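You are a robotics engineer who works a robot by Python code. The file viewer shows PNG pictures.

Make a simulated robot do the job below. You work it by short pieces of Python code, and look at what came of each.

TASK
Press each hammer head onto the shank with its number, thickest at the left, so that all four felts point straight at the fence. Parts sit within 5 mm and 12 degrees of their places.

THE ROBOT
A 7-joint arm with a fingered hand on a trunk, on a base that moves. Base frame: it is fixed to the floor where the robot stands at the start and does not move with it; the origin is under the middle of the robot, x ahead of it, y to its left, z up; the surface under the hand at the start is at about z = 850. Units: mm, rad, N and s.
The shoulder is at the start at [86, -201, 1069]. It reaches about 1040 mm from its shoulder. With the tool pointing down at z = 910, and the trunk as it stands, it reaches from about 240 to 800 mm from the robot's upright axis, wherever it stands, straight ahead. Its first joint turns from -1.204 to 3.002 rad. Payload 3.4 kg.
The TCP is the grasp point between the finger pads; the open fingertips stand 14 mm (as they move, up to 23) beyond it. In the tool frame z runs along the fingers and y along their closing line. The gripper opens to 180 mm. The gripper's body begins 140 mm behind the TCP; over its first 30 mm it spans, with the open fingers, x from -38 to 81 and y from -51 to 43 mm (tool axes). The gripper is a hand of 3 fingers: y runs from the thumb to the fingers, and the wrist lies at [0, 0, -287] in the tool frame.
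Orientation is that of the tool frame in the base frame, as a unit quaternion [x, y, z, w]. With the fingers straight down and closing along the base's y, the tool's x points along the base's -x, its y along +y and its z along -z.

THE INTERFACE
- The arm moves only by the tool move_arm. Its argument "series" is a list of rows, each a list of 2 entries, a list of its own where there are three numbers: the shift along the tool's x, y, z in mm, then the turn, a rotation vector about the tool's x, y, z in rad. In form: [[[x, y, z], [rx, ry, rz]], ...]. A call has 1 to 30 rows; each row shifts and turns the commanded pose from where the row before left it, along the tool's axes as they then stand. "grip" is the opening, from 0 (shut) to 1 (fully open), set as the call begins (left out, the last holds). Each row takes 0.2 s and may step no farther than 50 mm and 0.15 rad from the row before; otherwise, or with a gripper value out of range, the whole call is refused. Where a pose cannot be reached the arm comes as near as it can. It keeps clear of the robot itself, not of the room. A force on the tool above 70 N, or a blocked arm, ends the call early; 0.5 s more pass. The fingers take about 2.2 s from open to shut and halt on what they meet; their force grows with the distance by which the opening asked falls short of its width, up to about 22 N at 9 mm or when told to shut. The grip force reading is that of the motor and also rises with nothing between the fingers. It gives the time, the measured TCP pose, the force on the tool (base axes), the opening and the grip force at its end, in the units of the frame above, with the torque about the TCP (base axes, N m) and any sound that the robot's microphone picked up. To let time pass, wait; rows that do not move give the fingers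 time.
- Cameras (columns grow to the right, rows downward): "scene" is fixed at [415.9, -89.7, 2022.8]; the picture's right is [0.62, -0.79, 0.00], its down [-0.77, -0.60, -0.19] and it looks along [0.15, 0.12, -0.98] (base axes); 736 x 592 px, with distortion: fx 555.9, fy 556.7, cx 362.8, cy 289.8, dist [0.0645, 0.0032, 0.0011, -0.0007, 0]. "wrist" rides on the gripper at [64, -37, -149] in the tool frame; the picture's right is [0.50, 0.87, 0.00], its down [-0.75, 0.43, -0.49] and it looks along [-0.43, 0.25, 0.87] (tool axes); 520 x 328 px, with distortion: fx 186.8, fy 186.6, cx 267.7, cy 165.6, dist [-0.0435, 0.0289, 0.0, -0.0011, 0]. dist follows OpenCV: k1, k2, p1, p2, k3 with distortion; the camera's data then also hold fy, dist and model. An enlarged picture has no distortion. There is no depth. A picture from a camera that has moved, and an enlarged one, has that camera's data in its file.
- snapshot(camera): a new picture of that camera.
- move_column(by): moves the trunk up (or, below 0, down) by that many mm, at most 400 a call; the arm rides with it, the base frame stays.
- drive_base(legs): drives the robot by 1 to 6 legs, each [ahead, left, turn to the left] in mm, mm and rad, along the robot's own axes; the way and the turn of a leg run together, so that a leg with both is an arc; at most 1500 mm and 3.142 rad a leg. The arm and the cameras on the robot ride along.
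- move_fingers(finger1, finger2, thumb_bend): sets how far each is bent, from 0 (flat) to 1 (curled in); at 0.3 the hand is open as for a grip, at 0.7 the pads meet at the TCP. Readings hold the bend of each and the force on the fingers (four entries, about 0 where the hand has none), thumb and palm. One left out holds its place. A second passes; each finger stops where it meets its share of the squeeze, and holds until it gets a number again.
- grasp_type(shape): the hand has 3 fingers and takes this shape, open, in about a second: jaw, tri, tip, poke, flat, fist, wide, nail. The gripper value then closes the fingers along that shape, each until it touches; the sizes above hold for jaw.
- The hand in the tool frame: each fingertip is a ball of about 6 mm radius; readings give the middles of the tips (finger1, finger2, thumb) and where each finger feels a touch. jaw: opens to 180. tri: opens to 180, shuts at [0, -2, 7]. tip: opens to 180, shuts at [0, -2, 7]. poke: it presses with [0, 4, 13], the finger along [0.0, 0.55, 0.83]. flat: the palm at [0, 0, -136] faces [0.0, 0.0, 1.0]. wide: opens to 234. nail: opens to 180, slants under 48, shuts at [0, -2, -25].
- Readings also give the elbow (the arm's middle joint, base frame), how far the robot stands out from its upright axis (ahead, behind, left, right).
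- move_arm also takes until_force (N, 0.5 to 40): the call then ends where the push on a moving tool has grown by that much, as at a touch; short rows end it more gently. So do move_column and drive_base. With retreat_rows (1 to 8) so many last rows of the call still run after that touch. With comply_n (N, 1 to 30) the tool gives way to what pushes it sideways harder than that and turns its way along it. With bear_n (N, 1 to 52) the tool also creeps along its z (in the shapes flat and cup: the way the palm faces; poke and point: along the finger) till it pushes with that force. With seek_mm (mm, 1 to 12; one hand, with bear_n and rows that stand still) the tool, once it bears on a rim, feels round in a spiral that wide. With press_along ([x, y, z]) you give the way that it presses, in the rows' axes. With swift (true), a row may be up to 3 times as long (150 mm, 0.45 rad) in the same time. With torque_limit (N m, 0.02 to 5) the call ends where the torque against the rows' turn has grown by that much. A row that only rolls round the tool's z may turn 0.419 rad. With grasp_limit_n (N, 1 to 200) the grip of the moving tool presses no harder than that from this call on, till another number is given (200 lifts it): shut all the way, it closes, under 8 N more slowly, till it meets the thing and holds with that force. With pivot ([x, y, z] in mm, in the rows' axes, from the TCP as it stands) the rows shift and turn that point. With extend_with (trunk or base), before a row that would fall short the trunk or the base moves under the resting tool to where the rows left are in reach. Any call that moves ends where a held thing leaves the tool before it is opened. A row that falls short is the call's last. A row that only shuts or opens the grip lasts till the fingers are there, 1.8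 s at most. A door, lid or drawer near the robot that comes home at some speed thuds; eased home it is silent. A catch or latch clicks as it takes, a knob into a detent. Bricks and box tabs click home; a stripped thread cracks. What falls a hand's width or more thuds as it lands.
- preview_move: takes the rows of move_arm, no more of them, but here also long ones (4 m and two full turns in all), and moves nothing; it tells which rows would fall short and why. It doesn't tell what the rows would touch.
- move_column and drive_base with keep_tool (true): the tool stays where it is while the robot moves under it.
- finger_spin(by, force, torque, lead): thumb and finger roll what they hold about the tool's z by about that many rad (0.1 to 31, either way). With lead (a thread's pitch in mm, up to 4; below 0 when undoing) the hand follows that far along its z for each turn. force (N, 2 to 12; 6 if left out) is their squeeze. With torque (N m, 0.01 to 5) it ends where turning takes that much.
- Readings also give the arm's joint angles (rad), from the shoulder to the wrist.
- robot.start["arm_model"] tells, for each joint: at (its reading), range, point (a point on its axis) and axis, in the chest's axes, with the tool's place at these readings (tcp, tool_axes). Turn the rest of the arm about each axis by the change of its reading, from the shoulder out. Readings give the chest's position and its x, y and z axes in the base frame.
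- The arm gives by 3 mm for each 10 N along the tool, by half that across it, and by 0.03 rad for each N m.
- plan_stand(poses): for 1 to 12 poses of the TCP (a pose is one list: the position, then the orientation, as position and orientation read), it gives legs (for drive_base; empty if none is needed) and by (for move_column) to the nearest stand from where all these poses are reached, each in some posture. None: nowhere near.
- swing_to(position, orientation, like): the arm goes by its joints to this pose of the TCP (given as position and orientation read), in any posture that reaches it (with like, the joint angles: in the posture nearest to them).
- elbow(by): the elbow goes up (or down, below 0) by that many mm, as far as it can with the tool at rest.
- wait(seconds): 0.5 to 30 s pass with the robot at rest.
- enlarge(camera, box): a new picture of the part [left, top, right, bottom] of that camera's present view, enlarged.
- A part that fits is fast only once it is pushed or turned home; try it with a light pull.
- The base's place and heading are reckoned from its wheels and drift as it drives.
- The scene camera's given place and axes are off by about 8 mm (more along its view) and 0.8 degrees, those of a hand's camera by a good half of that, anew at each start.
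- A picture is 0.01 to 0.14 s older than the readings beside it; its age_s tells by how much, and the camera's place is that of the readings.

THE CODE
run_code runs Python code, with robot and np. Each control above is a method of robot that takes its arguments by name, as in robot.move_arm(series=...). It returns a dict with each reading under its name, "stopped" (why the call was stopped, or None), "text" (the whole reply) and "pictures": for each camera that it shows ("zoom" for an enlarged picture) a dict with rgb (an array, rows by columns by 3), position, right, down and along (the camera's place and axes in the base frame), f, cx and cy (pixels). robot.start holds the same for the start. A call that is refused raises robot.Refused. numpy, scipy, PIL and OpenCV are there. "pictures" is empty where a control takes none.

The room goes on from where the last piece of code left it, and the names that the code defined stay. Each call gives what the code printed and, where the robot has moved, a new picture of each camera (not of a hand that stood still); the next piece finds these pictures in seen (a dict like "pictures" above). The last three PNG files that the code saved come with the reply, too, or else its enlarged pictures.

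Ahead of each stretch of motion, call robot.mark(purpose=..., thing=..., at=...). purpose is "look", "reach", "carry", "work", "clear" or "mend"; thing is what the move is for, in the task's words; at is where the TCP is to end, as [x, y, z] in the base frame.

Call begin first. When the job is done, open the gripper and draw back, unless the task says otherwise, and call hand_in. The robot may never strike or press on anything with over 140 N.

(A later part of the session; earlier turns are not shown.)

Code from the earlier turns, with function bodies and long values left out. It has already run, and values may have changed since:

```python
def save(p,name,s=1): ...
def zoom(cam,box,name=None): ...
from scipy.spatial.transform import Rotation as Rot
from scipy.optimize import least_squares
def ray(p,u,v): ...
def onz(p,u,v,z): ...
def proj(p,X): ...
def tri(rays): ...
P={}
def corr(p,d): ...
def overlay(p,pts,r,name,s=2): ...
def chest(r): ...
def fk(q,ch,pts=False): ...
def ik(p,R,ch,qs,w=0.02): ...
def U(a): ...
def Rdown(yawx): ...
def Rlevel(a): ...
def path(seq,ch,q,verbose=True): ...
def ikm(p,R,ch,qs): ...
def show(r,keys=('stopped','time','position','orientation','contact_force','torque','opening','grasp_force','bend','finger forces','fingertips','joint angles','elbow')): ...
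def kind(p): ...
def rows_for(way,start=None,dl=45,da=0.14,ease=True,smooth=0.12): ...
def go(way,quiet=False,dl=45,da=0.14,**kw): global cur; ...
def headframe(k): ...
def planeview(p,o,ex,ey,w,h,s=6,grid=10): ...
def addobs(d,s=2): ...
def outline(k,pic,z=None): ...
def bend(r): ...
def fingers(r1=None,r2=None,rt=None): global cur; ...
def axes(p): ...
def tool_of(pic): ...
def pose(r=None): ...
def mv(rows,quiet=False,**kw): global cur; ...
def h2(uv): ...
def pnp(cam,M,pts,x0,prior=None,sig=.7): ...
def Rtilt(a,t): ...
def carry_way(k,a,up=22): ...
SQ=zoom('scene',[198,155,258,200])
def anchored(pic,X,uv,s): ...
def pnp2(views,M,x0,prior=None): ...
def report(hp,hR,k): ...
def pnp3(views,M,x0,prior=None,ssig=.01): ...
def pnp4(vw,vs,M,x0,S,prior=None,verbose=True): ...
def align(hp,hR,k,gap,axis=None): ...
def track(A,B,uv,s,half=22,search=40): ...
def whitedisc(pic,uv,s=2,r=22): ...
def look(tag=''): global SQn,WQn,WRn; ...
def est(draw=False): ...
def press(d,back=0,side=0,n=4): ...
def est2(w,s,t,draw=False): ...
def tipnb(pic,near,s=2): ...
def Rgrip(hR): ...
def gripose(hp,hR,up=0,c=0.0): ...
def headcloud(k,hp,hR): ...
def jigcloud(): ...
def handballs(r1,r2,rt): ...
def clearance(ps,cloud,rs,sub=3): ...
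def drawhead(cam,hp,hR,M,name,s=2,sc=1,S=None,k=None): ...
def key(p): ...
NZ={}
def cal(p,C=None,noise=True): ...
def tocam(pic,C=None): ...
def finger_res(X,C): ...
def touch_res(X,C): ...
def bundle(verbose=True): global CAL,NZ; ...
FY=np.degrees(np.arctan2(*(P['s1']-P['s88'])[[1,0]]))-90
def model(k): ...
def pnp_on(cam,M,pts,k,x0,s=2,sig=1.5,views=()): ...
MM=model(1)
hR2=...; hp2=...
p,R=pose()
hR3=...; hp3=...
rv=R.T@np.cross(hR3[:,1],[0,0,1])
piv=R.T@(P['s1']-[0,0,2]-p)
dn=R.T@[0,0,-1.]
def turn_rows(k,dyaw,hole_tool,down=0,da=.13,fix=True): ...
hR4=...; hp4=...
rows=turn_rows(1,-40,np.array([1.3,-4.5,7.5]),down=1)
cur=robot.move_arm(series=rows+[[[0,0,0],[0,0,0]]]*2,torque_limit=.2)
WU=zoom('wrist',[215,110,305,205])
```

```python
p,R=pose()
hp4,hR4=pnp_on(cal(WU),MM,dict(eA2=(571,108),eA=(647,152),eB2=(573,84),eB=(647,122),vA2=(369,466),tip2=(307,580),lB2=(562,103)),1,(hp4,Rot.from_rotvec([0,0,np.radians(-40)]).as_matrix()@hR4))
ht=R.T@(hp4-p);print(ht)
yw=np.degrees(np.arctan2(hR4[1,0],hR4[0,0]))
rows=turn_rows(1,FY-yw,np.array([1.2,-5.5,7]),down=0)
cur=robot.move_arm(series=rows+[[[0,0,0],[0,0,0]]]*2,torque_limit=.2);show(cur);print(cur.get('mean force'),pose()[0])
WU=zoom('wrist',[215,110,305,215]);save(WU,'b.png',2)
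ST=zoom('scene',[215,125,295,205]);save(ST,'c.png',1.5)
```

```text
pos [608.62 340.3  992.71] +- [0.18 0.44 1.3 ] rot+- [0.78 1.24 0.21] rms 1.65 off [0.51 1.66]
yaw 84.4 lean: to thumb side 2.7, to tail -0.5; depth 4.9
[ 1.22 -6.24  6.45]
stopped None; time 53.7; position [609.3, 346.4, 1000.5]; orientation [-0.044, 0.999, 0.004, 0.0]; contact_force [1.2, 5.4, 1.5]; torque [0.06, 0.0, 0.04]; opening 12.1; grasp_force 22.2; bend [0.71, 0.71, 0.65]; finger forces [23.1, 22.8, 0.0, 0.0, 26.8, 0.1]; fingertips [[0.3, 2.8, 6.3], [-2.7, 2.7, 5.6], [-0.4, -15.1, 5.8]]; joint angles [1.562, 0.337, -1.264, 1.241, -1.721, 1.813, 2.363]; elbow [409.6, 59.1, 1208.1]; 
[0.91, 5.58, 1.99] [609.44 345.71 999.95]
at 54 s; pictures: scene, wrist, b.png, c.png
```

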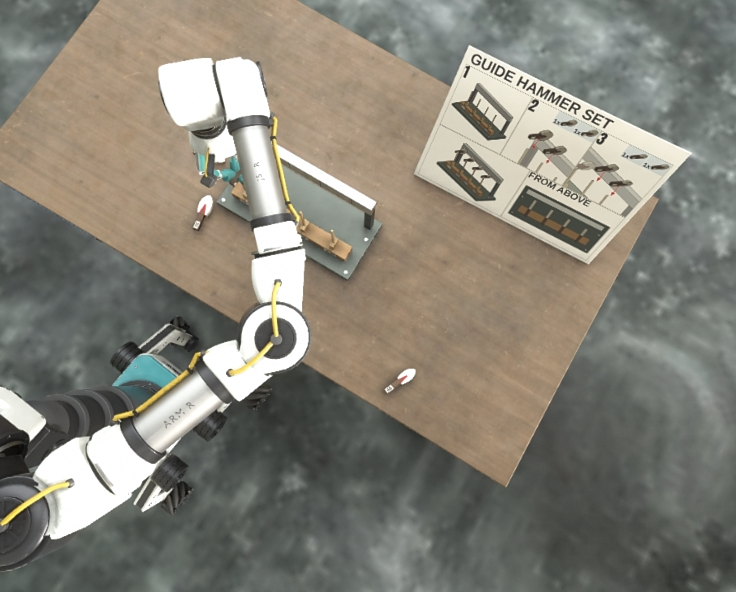

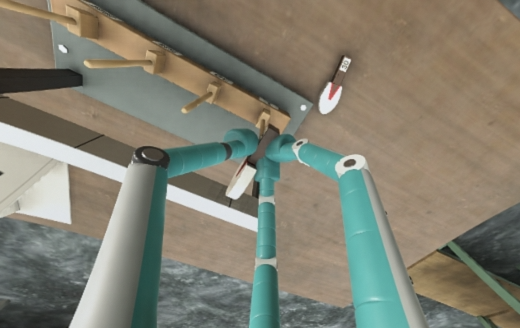

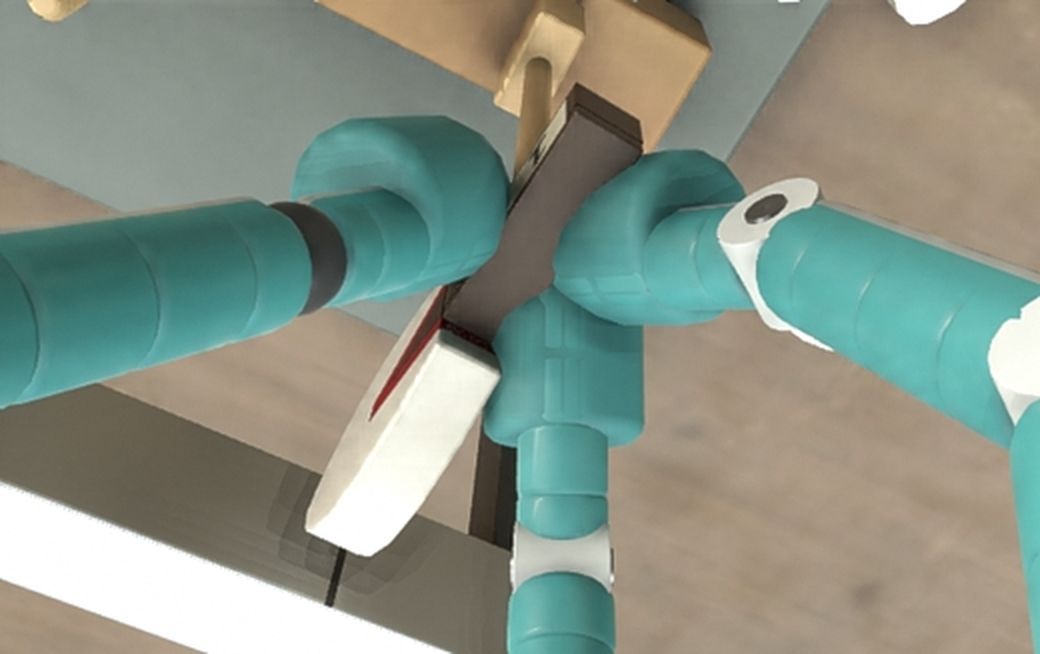

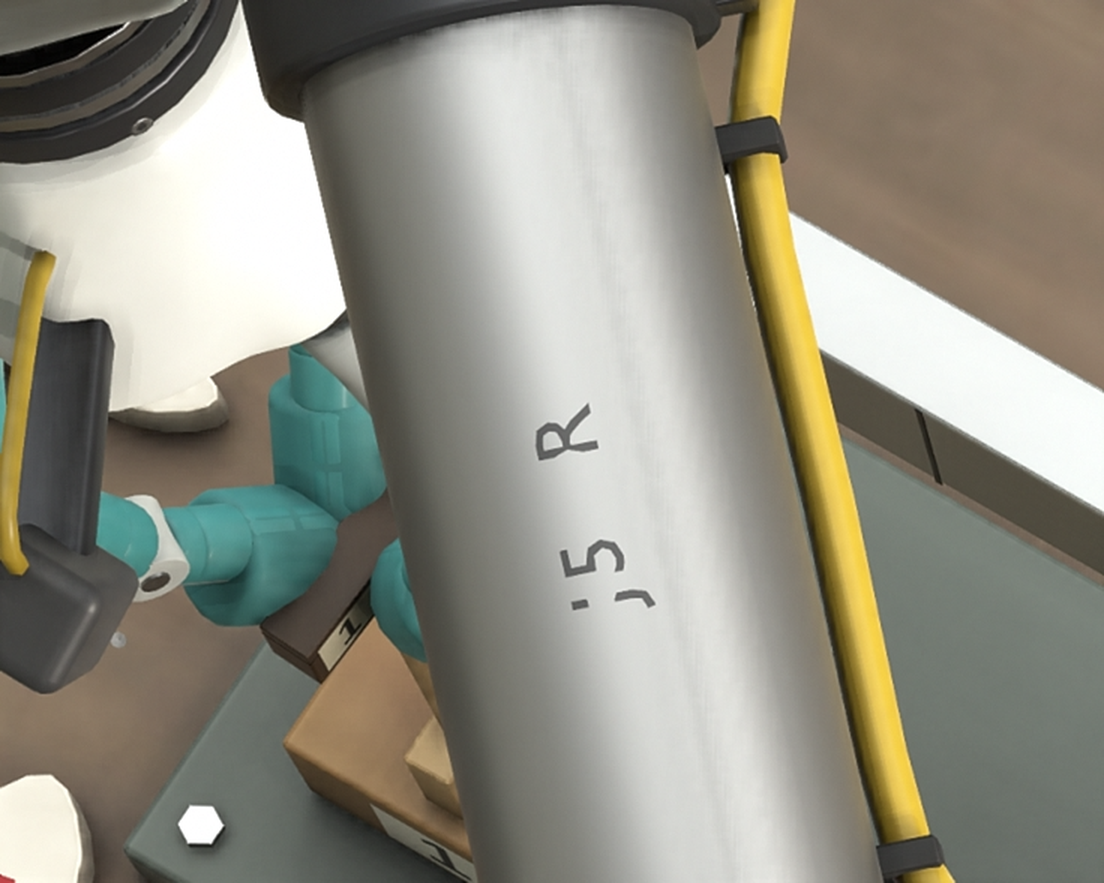

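```python
WV=zoom('wrist',[60,5,320,135]);save(WV,'c.png',2)
p,R=pose()
hp5,hR5=pnp_on(cal(WU),MM,dict(eA2=(573,107),eA=(642,149),eB2=(575,84),eB=(641,120),vA2=(370,422),tip2=(306,525),lB2=(564,102)),1,(hp4,Rot.from_rotvec([0,0,np.radians(FY-yw)]).as_matrix()@hR4))
print(R.T@(hp5-p));drawhead(cal(WU),hp5,hR5,MM,'a.png',2,1,P['s1'],1)
for k in ('s30','s59','boltFL','m1top'): print(k,(proj(cal(WV),P[k])+.5)*2-.5,(proj(cal(WU),P[k])+.5)*2-.5)
```

```text
pos [608.36 338.96 997.11] +- [0.4  0.26 1.13] rot+- [1.26 0.64 0.24] rms 1.59 off [0.38 0.48]
yaw 3.6 lean: to thumb side 2.6, to tail -0.4; depth 0.5
[ 1.65 -6.66  2.79]
s30 [490.68 442.88] [41.15 -8.41]
s59 [102.61 254.84] [-564.77 -302.02]
boltFL [969.75 434.52] [789.16 -21.46]
m1top [672.27 831.14] [324.67 597.81]
at 54 s; pictures: c.png, a.png
```

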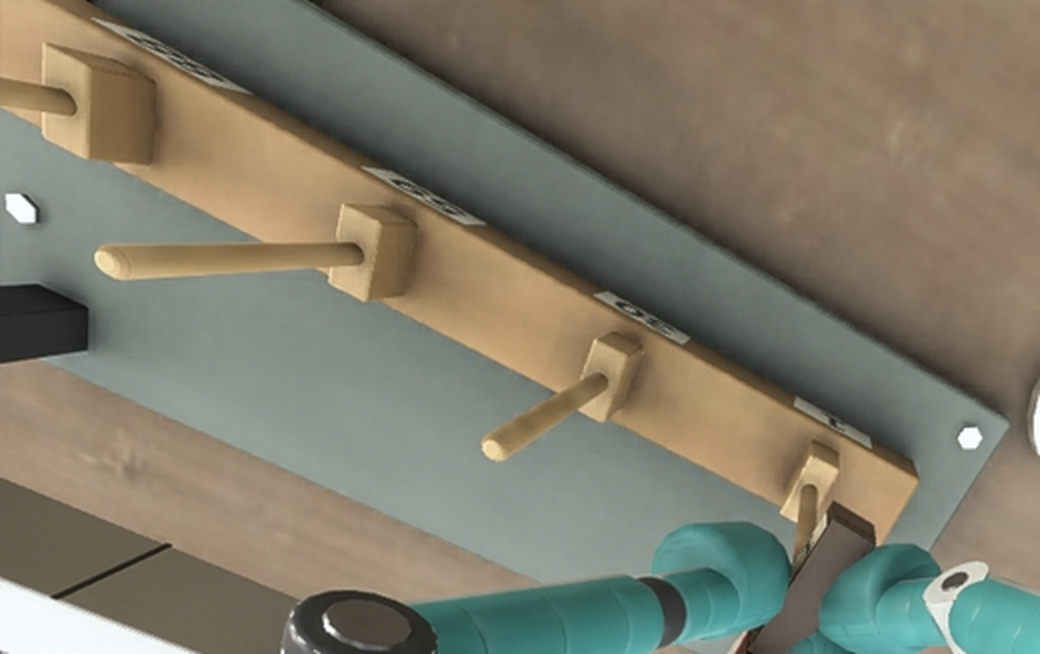

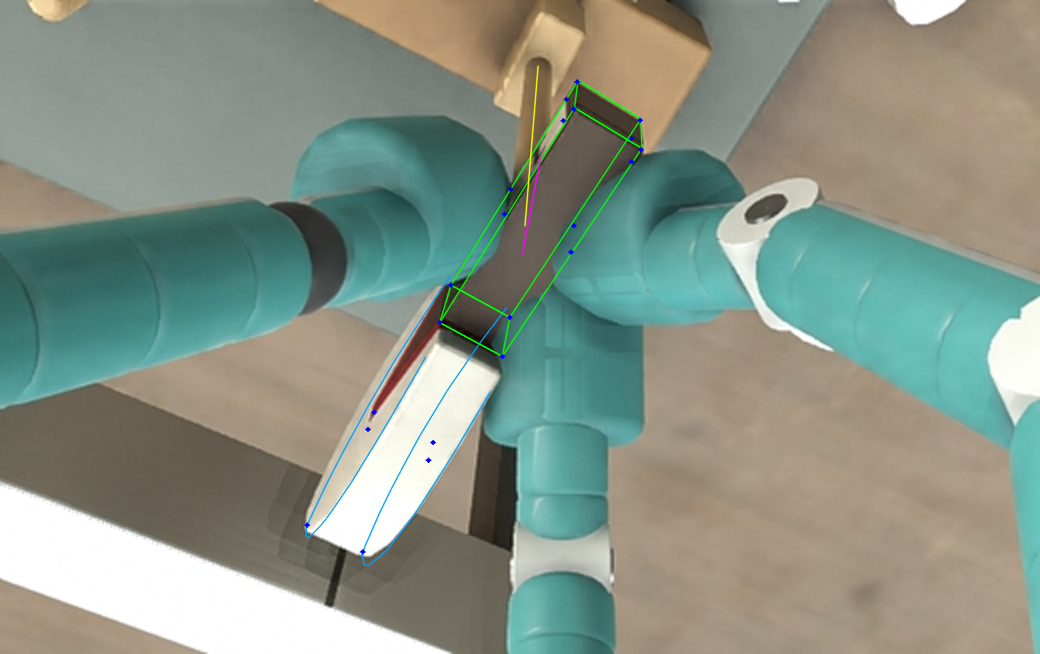

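```python
def refine(items,s=2):
    """items: (pic,name,u,v) of one wrist pose; fits that pose's noise on the jig's points"""
    kx=key(items[0][0])
    def f(x):
        NZ[kx]=x;r=[]
        for pic,n,u,v in items:
            c=cal(pic);dep=(P[n]-c['position'])@c['along'];r+=list((proj(c,P[n])-((u+.5)/s-.5,(v+.5)/s-.5))/pic['f']*dep/.3)
        return np.r_[r,x/[1,1,1,.002,.002,.002]]
    o=least_squares(f,np.zeros(6),x_scale=[1,1,1,.002,.002,.002]);NZ[kx]=o.x;print('pose fix',o.x*[1,1,1,57.3,57.3,57.3],'res mm',np.round(o.fun[:-6]*.3,1))
refine([(WV,'s30',492,449),(WV,'s59',106,263),(WV,'boltFL',970,438),(WV,'b30',599,382),(WV,'b59',354,254),(WV,'boltBR',21,209),(WU,'m1top',328,605),(WU,'b1',539,70),(WV,'m30top',52,597)])
pts=dict(eA2=(573,107),eA=(642,149),eB2=(575,84),eB=(641,120),vA2=(370,422),tip2=(306,525),lB2=(564,102))
hp5,hR5=pnp_on(cal(WU),MM,pts,1,(hp5,hR5));print(R.T@(hp5-p))
WW=zoom('wrist',[225,115,290,205]);im=WW['rgb'][:, 130:390];save(np.clip(im*1.3,0,255).astype(np.uint8),'a.png',3.2)
```

```text
pose fix [ 21.18  21.35 -16.53  -5.62   4.91   1.13] res mm [-11.2 -11.4 -16.8 -18.    5.3   8.4  -4.7  -2.6  -6.5  -6.5  -1.9  -2.  -11.1   7.3  -0.5   2.3  47.8  24.3]
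pos [616.21 346.67 973.23] +- [0.45 0.23 1.74] rot+- [1.27 0.89 0.25] rms 7.14 off [7.93 7.85]
yaw 4.4 lean: to thumb side -2.7, to tail -5.7; depth 24.3
[-6.8   0.16 26.73]
at 54 s; pictures: a.png
```

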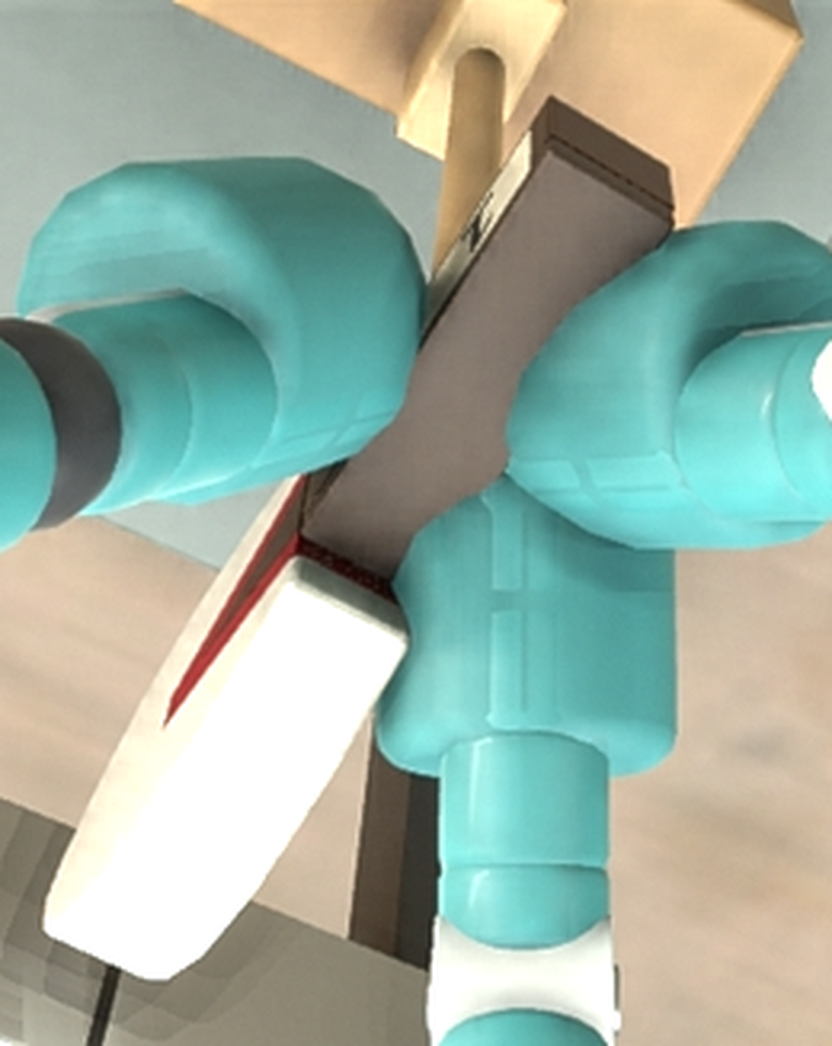

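```python
refine([(WV,'s30',492,449),(WV,'s59',106,263),(WV,'boltFL',970,438),(WV,'b30',599,382),(WV,'b59',354,254),(WV,'boltBR',21,209),(WU,'m1top',328,605),(WU,'b1',539,70),(WV,'m59top',52,597)])
hp5,hR5=pnp_on(cal(WU),MM,pts,1,(hp4,Rot.from_rotvec([0,0,np.radians(FY-yw)]).as_matrix()@hR4));print(R.T@(hp5-p))
drawhead(cal(WU),hp5,hR5,MM,'a.png',2,1,P['s1'],1)
```

```text
pose fix [-0.25 -0.89 -0.54 -0.02  0.11  0.12] res mm [ 0.1 -0.2 -0.3 -0.6  0.1  0.2 -0.2  0.  -0.6 -0.3  0.1  0.1 -0.4  0.1  0.1 -0.   1.1  0.6]
pos [608.24 338.45 995.04] +- [0.36 0.22 1.02] rot+- [1.37 0.62 0.25] rms 1.39 off [ 0.29 -0.01]
yaw 3.6 lean: to thumb side 2.6, to tail 0.2; depth 2.6
[ 1.82 -7.17  4.86]
at 54 s; pictures: a.png
```

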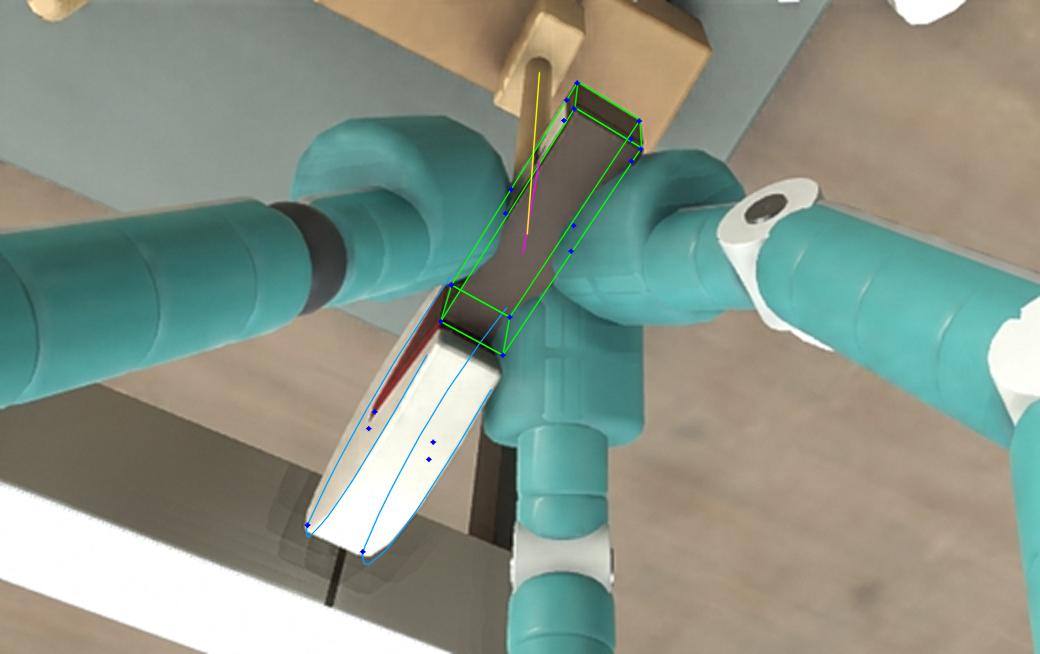

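```python
p,R=pose();dn=R.T@[0,0,-1.]
rz=R.T@[0,0,np.radians(3)]
mv([np.r_[dn*.7+[-.15,.65,0],rz/2]]*2+[dn*1.2]*3+[(0,0,0)]*2,pivot=[1.5,-6.8,6]);print(cur['text'])
WU=zoom('wrist',[215,110,305,215]);save(WU,'b.png',2)
```

```text
stopped None; time 55.1; position [608.5, 345.7, 997.8]; orientation [-0.068, 0.998, 0.003, 0.0]; contact_force [1.0, 2.4, 8.9]; torque [0.02, 0.01, -0.01]; opening 12.1; grasp_force 22.0; bend [0.71, 0.71, 0.65]; finger forces [22.9, 22.8, 0.0, 0.0, 28.3, 0.0]; fingertips [[0.3, 2.8, 6.3], [-3.9, 1.0, 4.9], [-0.4, -15.1, 5.8]]; joint angles [1.56, 0.332, -1.267, 1.234, -1.721, 1.812, 2.309]; elbow [410.7, 61.5, 1209.9]; 
pic pose [607.41 345.75 998.05]
time: 55.1
position: [608.5, 345.7, 997.8]
orientation: [-0.068, 0.998, 0.003, 0.0]
contact_force: [1.0, 2.4, 8.9]
mean force: [0.9, 3.18, 8.19]
torque: [0.02, 0.01, -0.01]
opening: 12.1
grasp_force: 22.0
shape: jaw
bend: [0.71, 0.71, 0.65]
finger forces: [22.9, 22.8, 0.0, 0.0, 28.3, 0.0]
fingertips: [[0.3, 2.8, 6.3], [-3.9, 1.0, 4.9], [-0.4, -15.1, 5.8]]
touch: [[0.0, -0.5, 5.2], [-3.0, -0.7, 5.7], [0.2, -12.5, 5.9]]
joint angles: [1.56, 0.332, -1.267, 1.234, -1.721, 1.812, 2.309]
elbow: [410.7, 61.5, 1209.9]
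joints allow a turn about the tool's z of: [0.698, -5.236]
trunk travel left (down, up): [-328.0, 214.0]
robot x, y, heading: [-0.1, 356.8, 0.001]
stands out: [712.0, 260.0, 259.0, 383.0]
chest position: [19.8, 354.1, 1219.7]
chest axes: [[0.9985, 0.0006, -0.0541], [-0.0005, 1.0, 0.0017], [0.0541, -0.0017, 0.9985]]
at 55 s; pictures: scene, wrist, b.png
```

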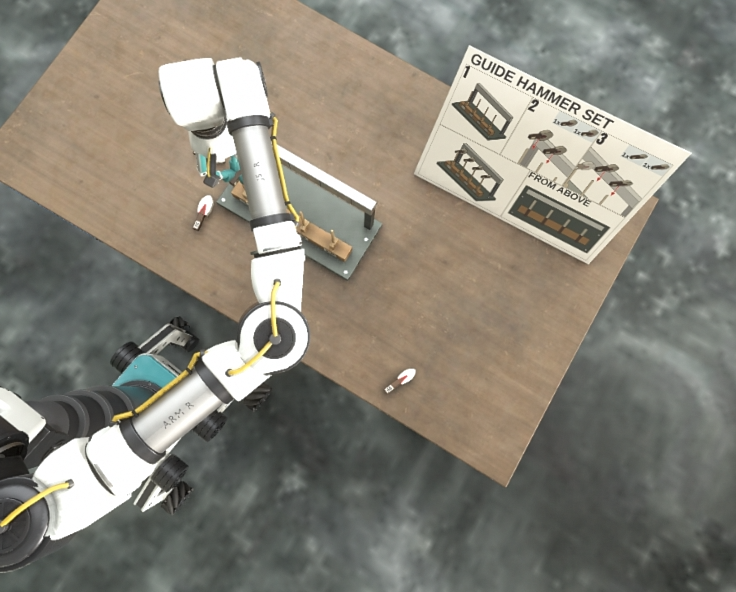

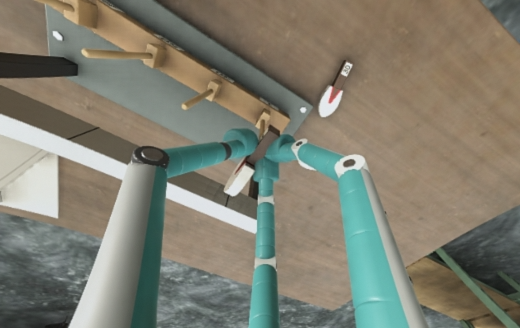

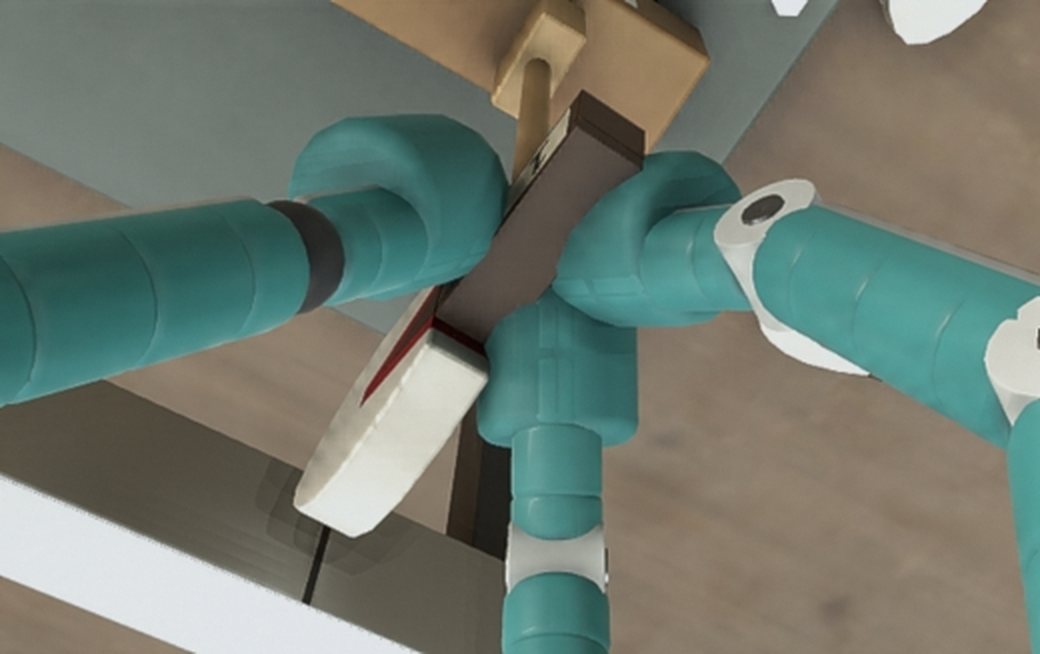

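```python
WV=zoom('wrist',[60,5,320,135]);save(WV,'c.png',2);p,R=pose()
def autopts(pic,names,s=2):
    return [(n,np.round((proj(cal(pic),P[n])+.5)*s-.5).tolist()) for n in names]
print(autopts(WV,['s30','s59','boltFL','boltBR','b30','b59','m59top']))
pts=dict(eA2=(575,120),eA=(644,168),eB2=(583,90),eB=(644,129),vA2=(360,409),tip2=(294,505),lB2=(567,110))
hp6,hR6=pnp_on(cal(WU),MM,pts,1,(hp5,hR5));print(R.T@(hp6-p))
drawhead(cal(WU),hp6,hR6,MM,'a.png',2,1,P['s1'],1)
ST=zoom('scene',[212,155,262,195]);drawhead(cal(ST),hp6,hR6,MM,'b.png',1.5,1,P['s1'],1)
```

```text
[('s30', [488.0, 437.0]), ('s59', [94.0, 224.0]), ('boltFL', [967.0, 449.0]), ('boltBR', [5.0, 166.0]), ('b30', [597.0, 374.0]), ('b59', [350.0, 230.0]), ('m59top', [28.0, 571.0])]
pos [607.66 339.19 994.33] +- [0.46 0.35 1.53] rot+- [1.66 0.89 0.3 ] rms 1.9 off [-0.53  0.69]
yaw 3.7 lean: to thumb side 2.3, to tail -3.7; depth 3.3
[ 0.63 -6.56  3.67]
at 55 s; pictures: c.png, a.png, b.png
```

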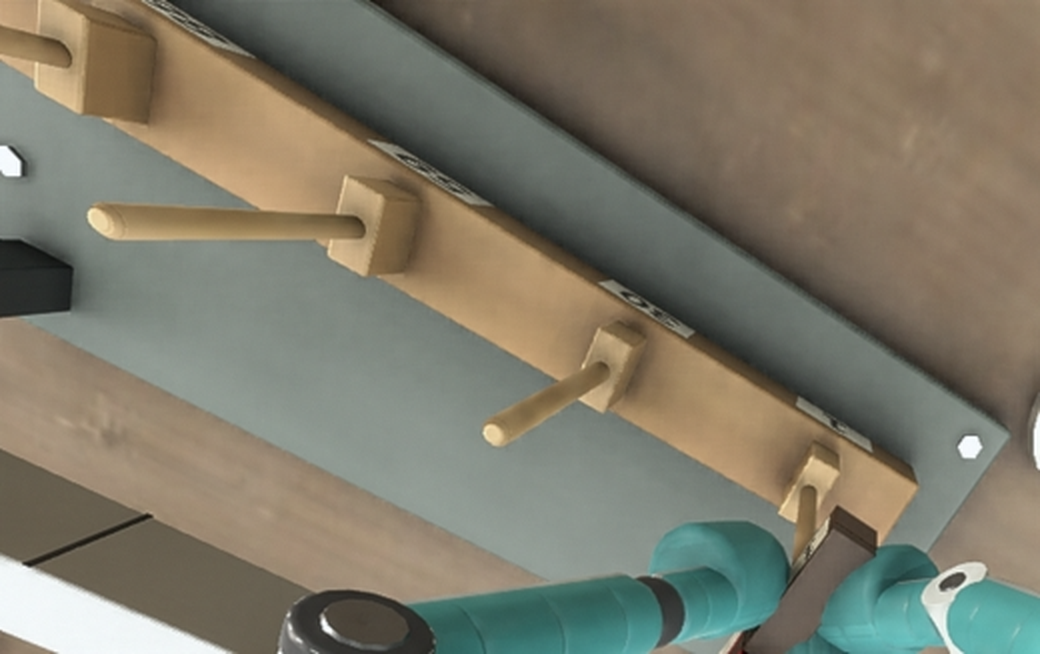

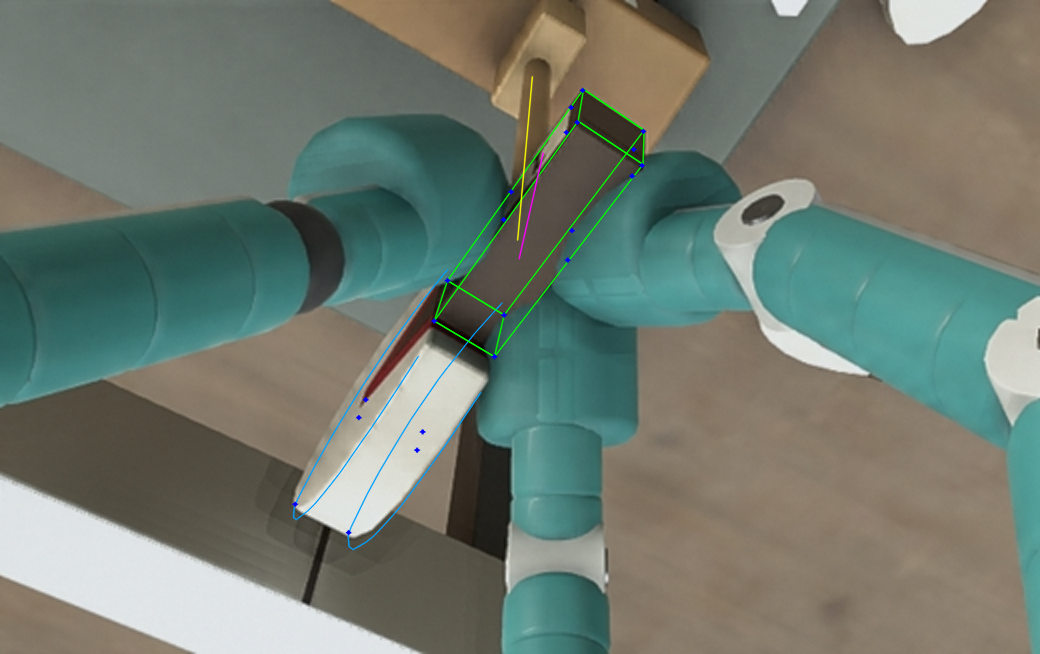

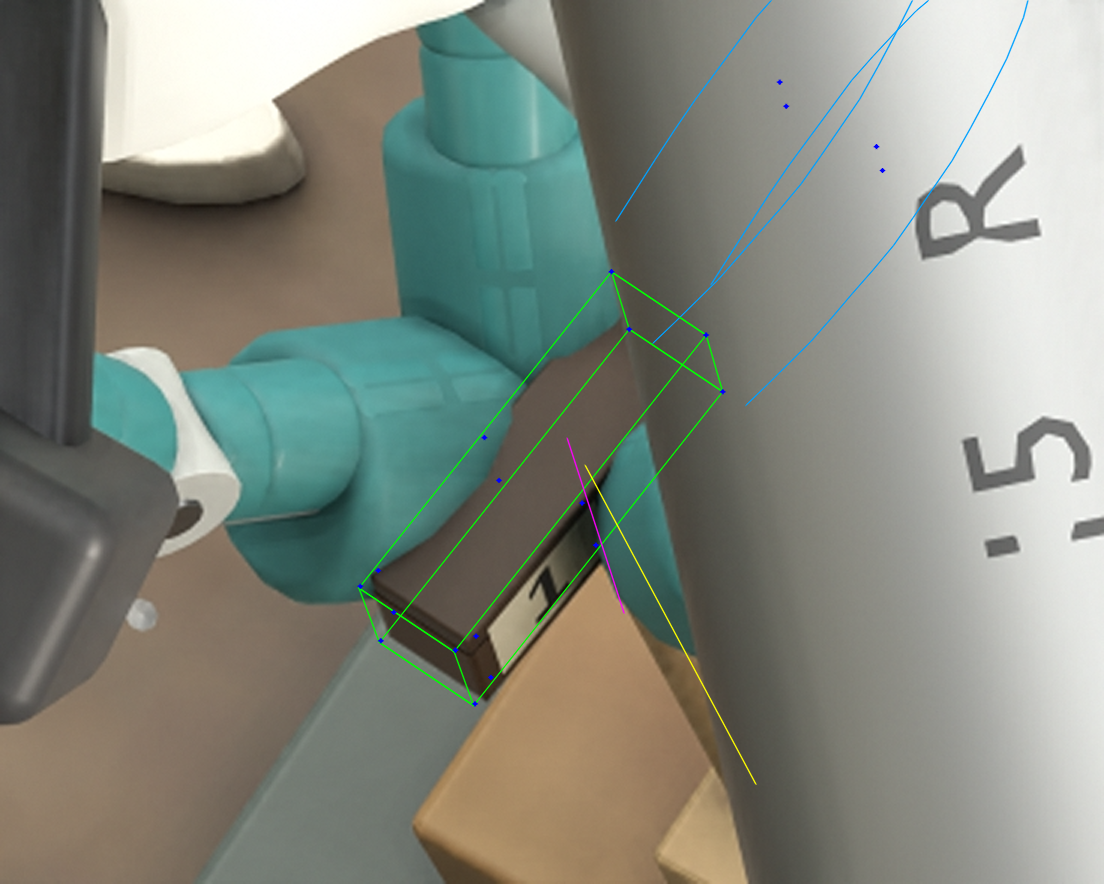

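```python
refine([(WV,'s30',493,434),(WV,'s59',99,219),(WV,'boltFL',970,447),(WV,'b30',600,373),(WV,'b59',355,227),(WU,'m1top',305,603),(WU,'b1',538,70),(WV,'m59top',26,565)])
dS={1:anchored(SQ,P['s1'],(738,417),1.5)['position']-cal(SQ)['position']}
def scam(pic,k):
    c=cal(pic);c['position']=c['position']+dS[k];return c
hp6,hR6=pnp_on(cal(WU),MM,pts,1,(hp5,hR5),views=[(scam(ST,1),dict(eA=(373,579),eA2=(469,652),eB2=(486,701),eB=(388,627),lA2=(486,629),lB2=(503,675)),1.5)]);print(R.T@(hp6-p))
drawhead(cal(WU),hp6,hR6,MM,'a.png',2,1,P['s1'],1);drawhead(scam(ST,1),hp6,hR6,MM,'b.png',1.5,1,P['s1'],1)
```

```text
pose fix [ 1.44 -0.46 -0.23 -0.05  0.06  0.08] res mm [ 0.  -0.2 -0.2 -0.2  0.1  0.2  0.  -0.4 -0.5 -0.1 -0.4  0.   0.1  0.3  0.8  0.5]
anchor shift [ 0.62 -0.29 -0.01]
pos [609.27 338.79 993.21] +- [0.17 0.2  0.62] rot+- [0.95 0.65 0.28] rms 2.16 off [1.08 0.37]
yaw 3.7 lean: to thumb side 3.6, to tail -3.7; depth 4.4
[-0.91 -7.18  4.78]
at 55 s; pictures: a.png, b.png
```

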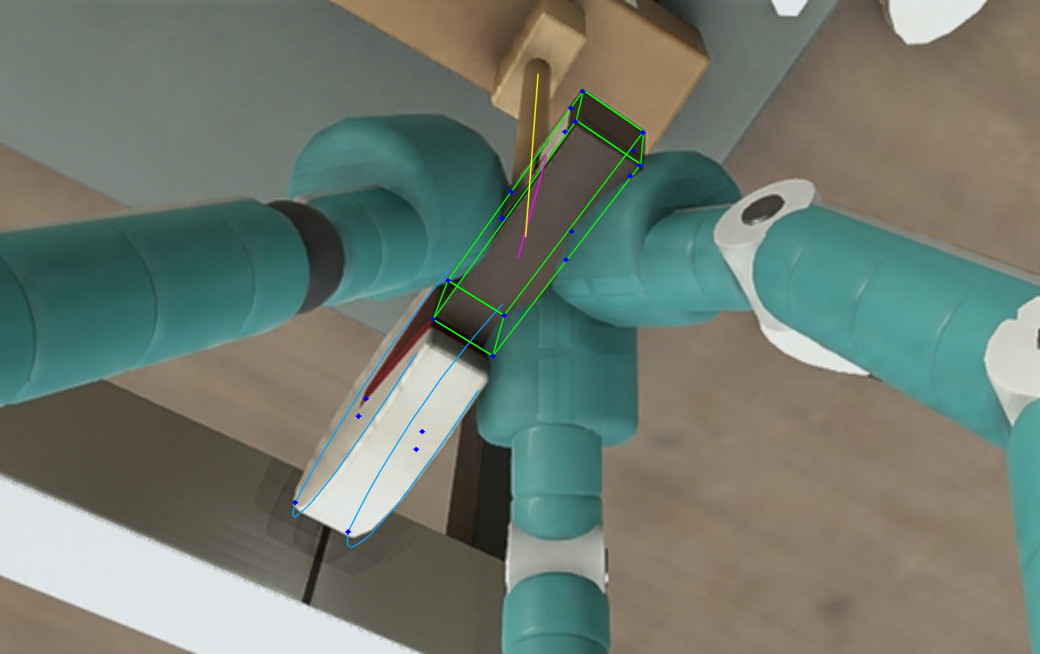

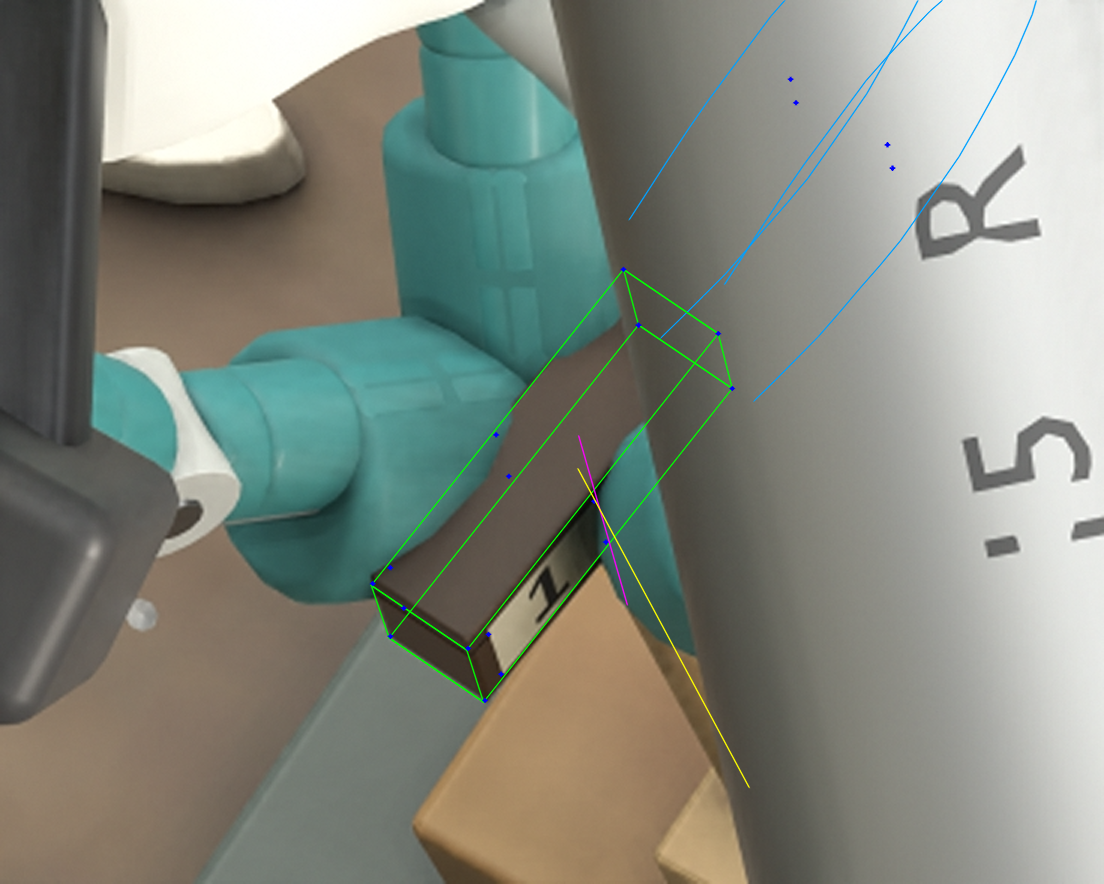

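```python
p,R=pose();dn=R.T@[0,0,-1.]
rz=R.T@[0,0,np.radians(3)]
mv([np.r_[dn*.5+[.35,.55,0],rz/2]]*2+[dn*1.5]*4+[(0,0,0)]*2,pivot=[1.,-6.8,6]);print(cur['text'])
def look2():
    global WU,WV,ST
    WU=zoom('wrist',[215,110,305,215]);save(WU,'a.png',2);WV=zoom('wrist',[60,5,320,135]);save(WV,'c.png',2);ST=zoom('scene',[212,155,262,195]);save(ST,'b.png',1.5)
look2()
```

```text
stopped None; time 56.8; position [607.7, 347.0, 993.4]; orientation [-0.094, 0.996, 0.005, 0.002]; contact_force [1.0, 1.3, 13.9]; torque [-0.14, -0.02, 0.01]; opening 12.9; grasp_force 22.3; bend [0.72, 0.71, 0.65]; finger forces [22.2, 23.2, 0.0, 0.0, 30.2, 0.0]; fingertips [[0.3, 0.7, 4.8], [-4.5, -0.1, 4.6], [-0.8, -15.6, 5.6]]; joint angles [1.552, 0.337, -1.272, 1.244, -1.724, 1.799, 2.264]; elbow [409.0, 58.3, 1201.3]; 
pic pose [608.4  347.53 993.03]
time: 56.8
position: [607.7, 347.0, 993.4]
orientation: [-0.094, 0.996, 0.005, 0.002]
contact_force: [1.0, 1.3, 13.9]
mean force: [1.48, 0.82, 13.29]
torque: [-0.14, -0.02, 0.01]
opening: 12.9
grasp_force: 22.3
shape: jaw
bend: [0.72, 0.71, 0.65]
finger forces: [22.2, 23.2, 0.0, 0.0, 30.2, 0.0]
fingertips: [[0.3, 0.7, 4.8], [-4.5, -0.1, 4.6], [-0.8, -15.6, 5.6]]
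touch: [[-0.3, -1.1, 6.8], [-3.7, -1.5, 5.5], [-0.4, -12.6, 6.1]]
joint angles: [1.552, 0.337, -1.272, 1.244, -1.724, 1.799, 2.264]
elbow: [409.0, 58.3, 1201.3]
joints allow a turn about the tool's z of: [0.698, -5.236]
trunk travel left (down, up): [-328.0, 214.0]
robot x, y, heading: [-0.1, 356.8, 0.001]
stands out: [710.0, 260.0, 259.0, 384.0]
chest position: [19.8, 353.8, 1221.5]
chest axes: [[0.9986, 0.0007, -0.0534], [-0.0005, 1.0, 0.0023], [0.0534, -0.0023, 0.9986]]
heard: snap
at 57 s; pictures: scene, wrist, a.png, c.png, b.png
```

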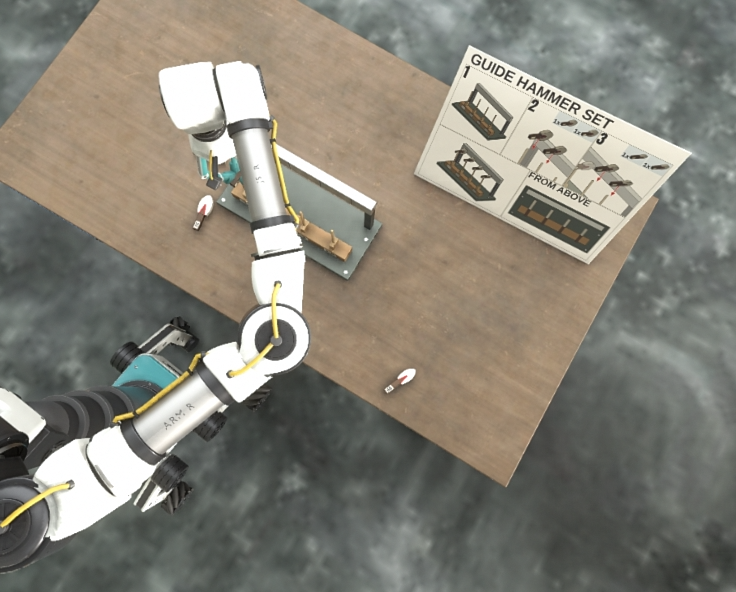

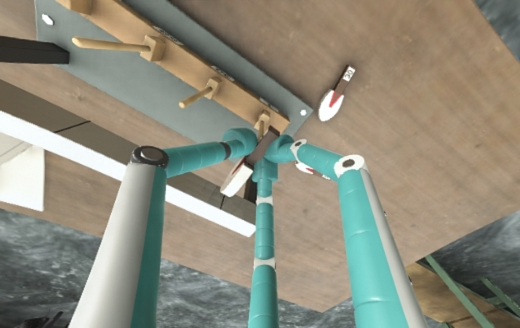

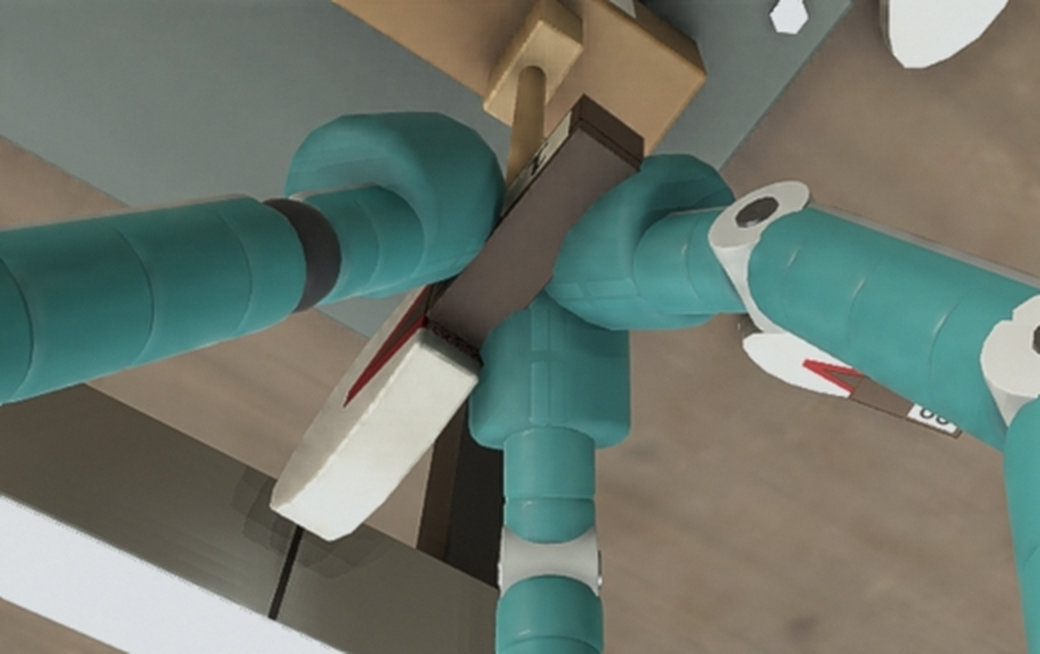

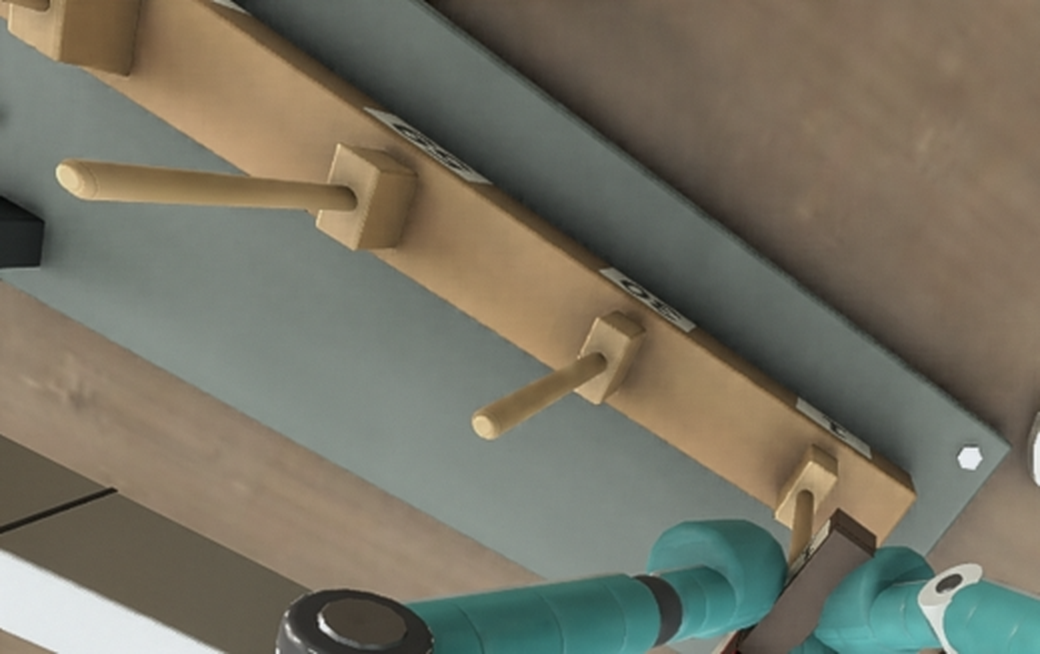

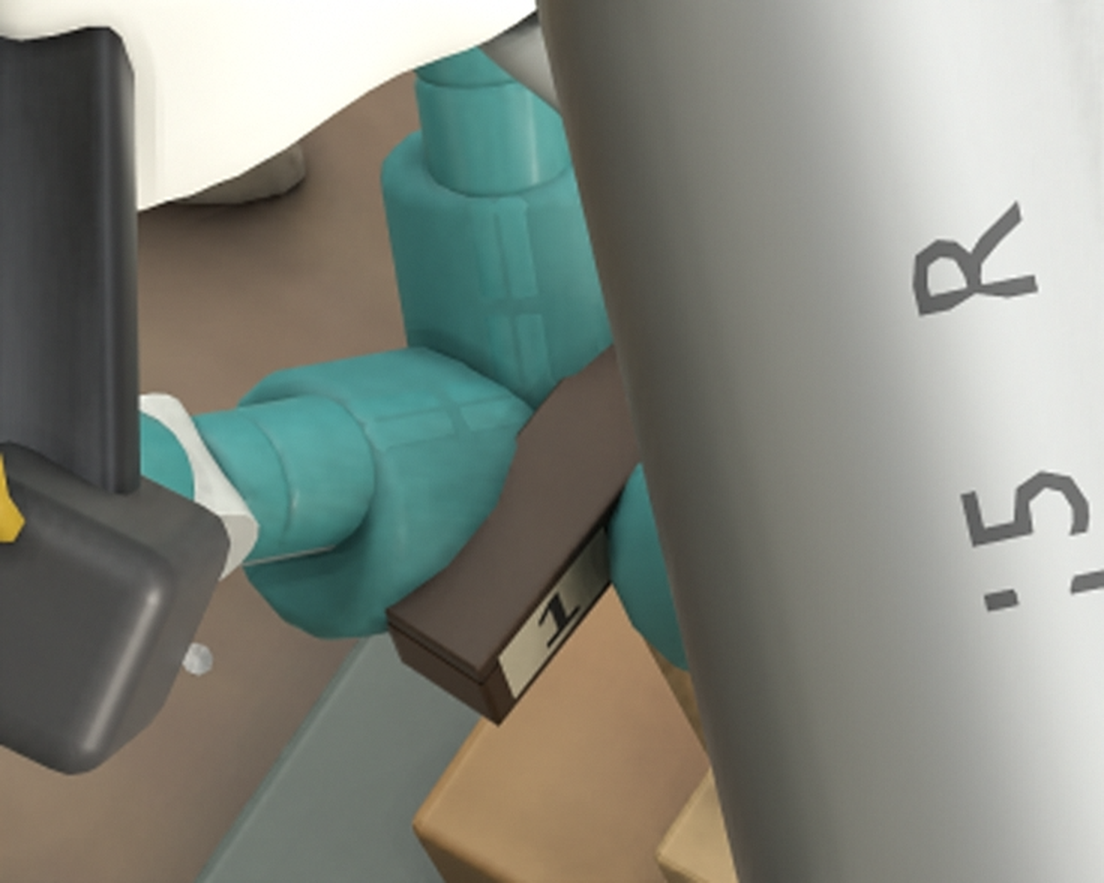

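```python
p,R=pose()
refine([(WV,'s30',484,427),(WV,'s59',67,177),(WV,'boltFL',970,458),(WV,'b30',598,362),(WV,'b59',348,197),(WU,'m1top',273,617),(WU,'b1',531,78)])
pts=dict(eA2=(578,124),eA=(640,171),eB2=(584,94),eB=(643,137),vA2=(343,409),tip2=(271,507))
hp7,hR7=pnp_on(cal(WU),MM,pts,1,(hp5,hR5),views=[(scam(ST,1),dict(eA=(388,611),eA2=(482,675),eB2=(500,725),eB=(402,660),lA2=(498,660),lB2=(516,700)),1.5)]);print(R.T@(hp7-p))
drawhead(cal(WU),hp7,hR7,MM,'a.png',2,1,P['s1'],1);drawhead(scam(ST,1),hp7,hR7,MM,'b.png',1.5,1,P['s1'],1)
```

```text
pose fix [-1.02 -1.81 -0.46  0.07  0.03 -0.06] res mm [-0.  -0.4  0.4 -0.1  0.2  0.  -0.1  0.1 -0.5  0.3 -0.6 -0.1  0.6  0.1]
pos [609.19 338.99 987.4 ] +- [0.18 0.21 0.67] rot+- [0.74 0.5  0.27] rms 1.82 off [1.1  0.54]
yaw 3.6 lean: to thumb side 3.1, to tail -2.1; depth 10.2
[ 0.86 -8.57  5.58]
at 57 s; pictures: a.png, b.png
```

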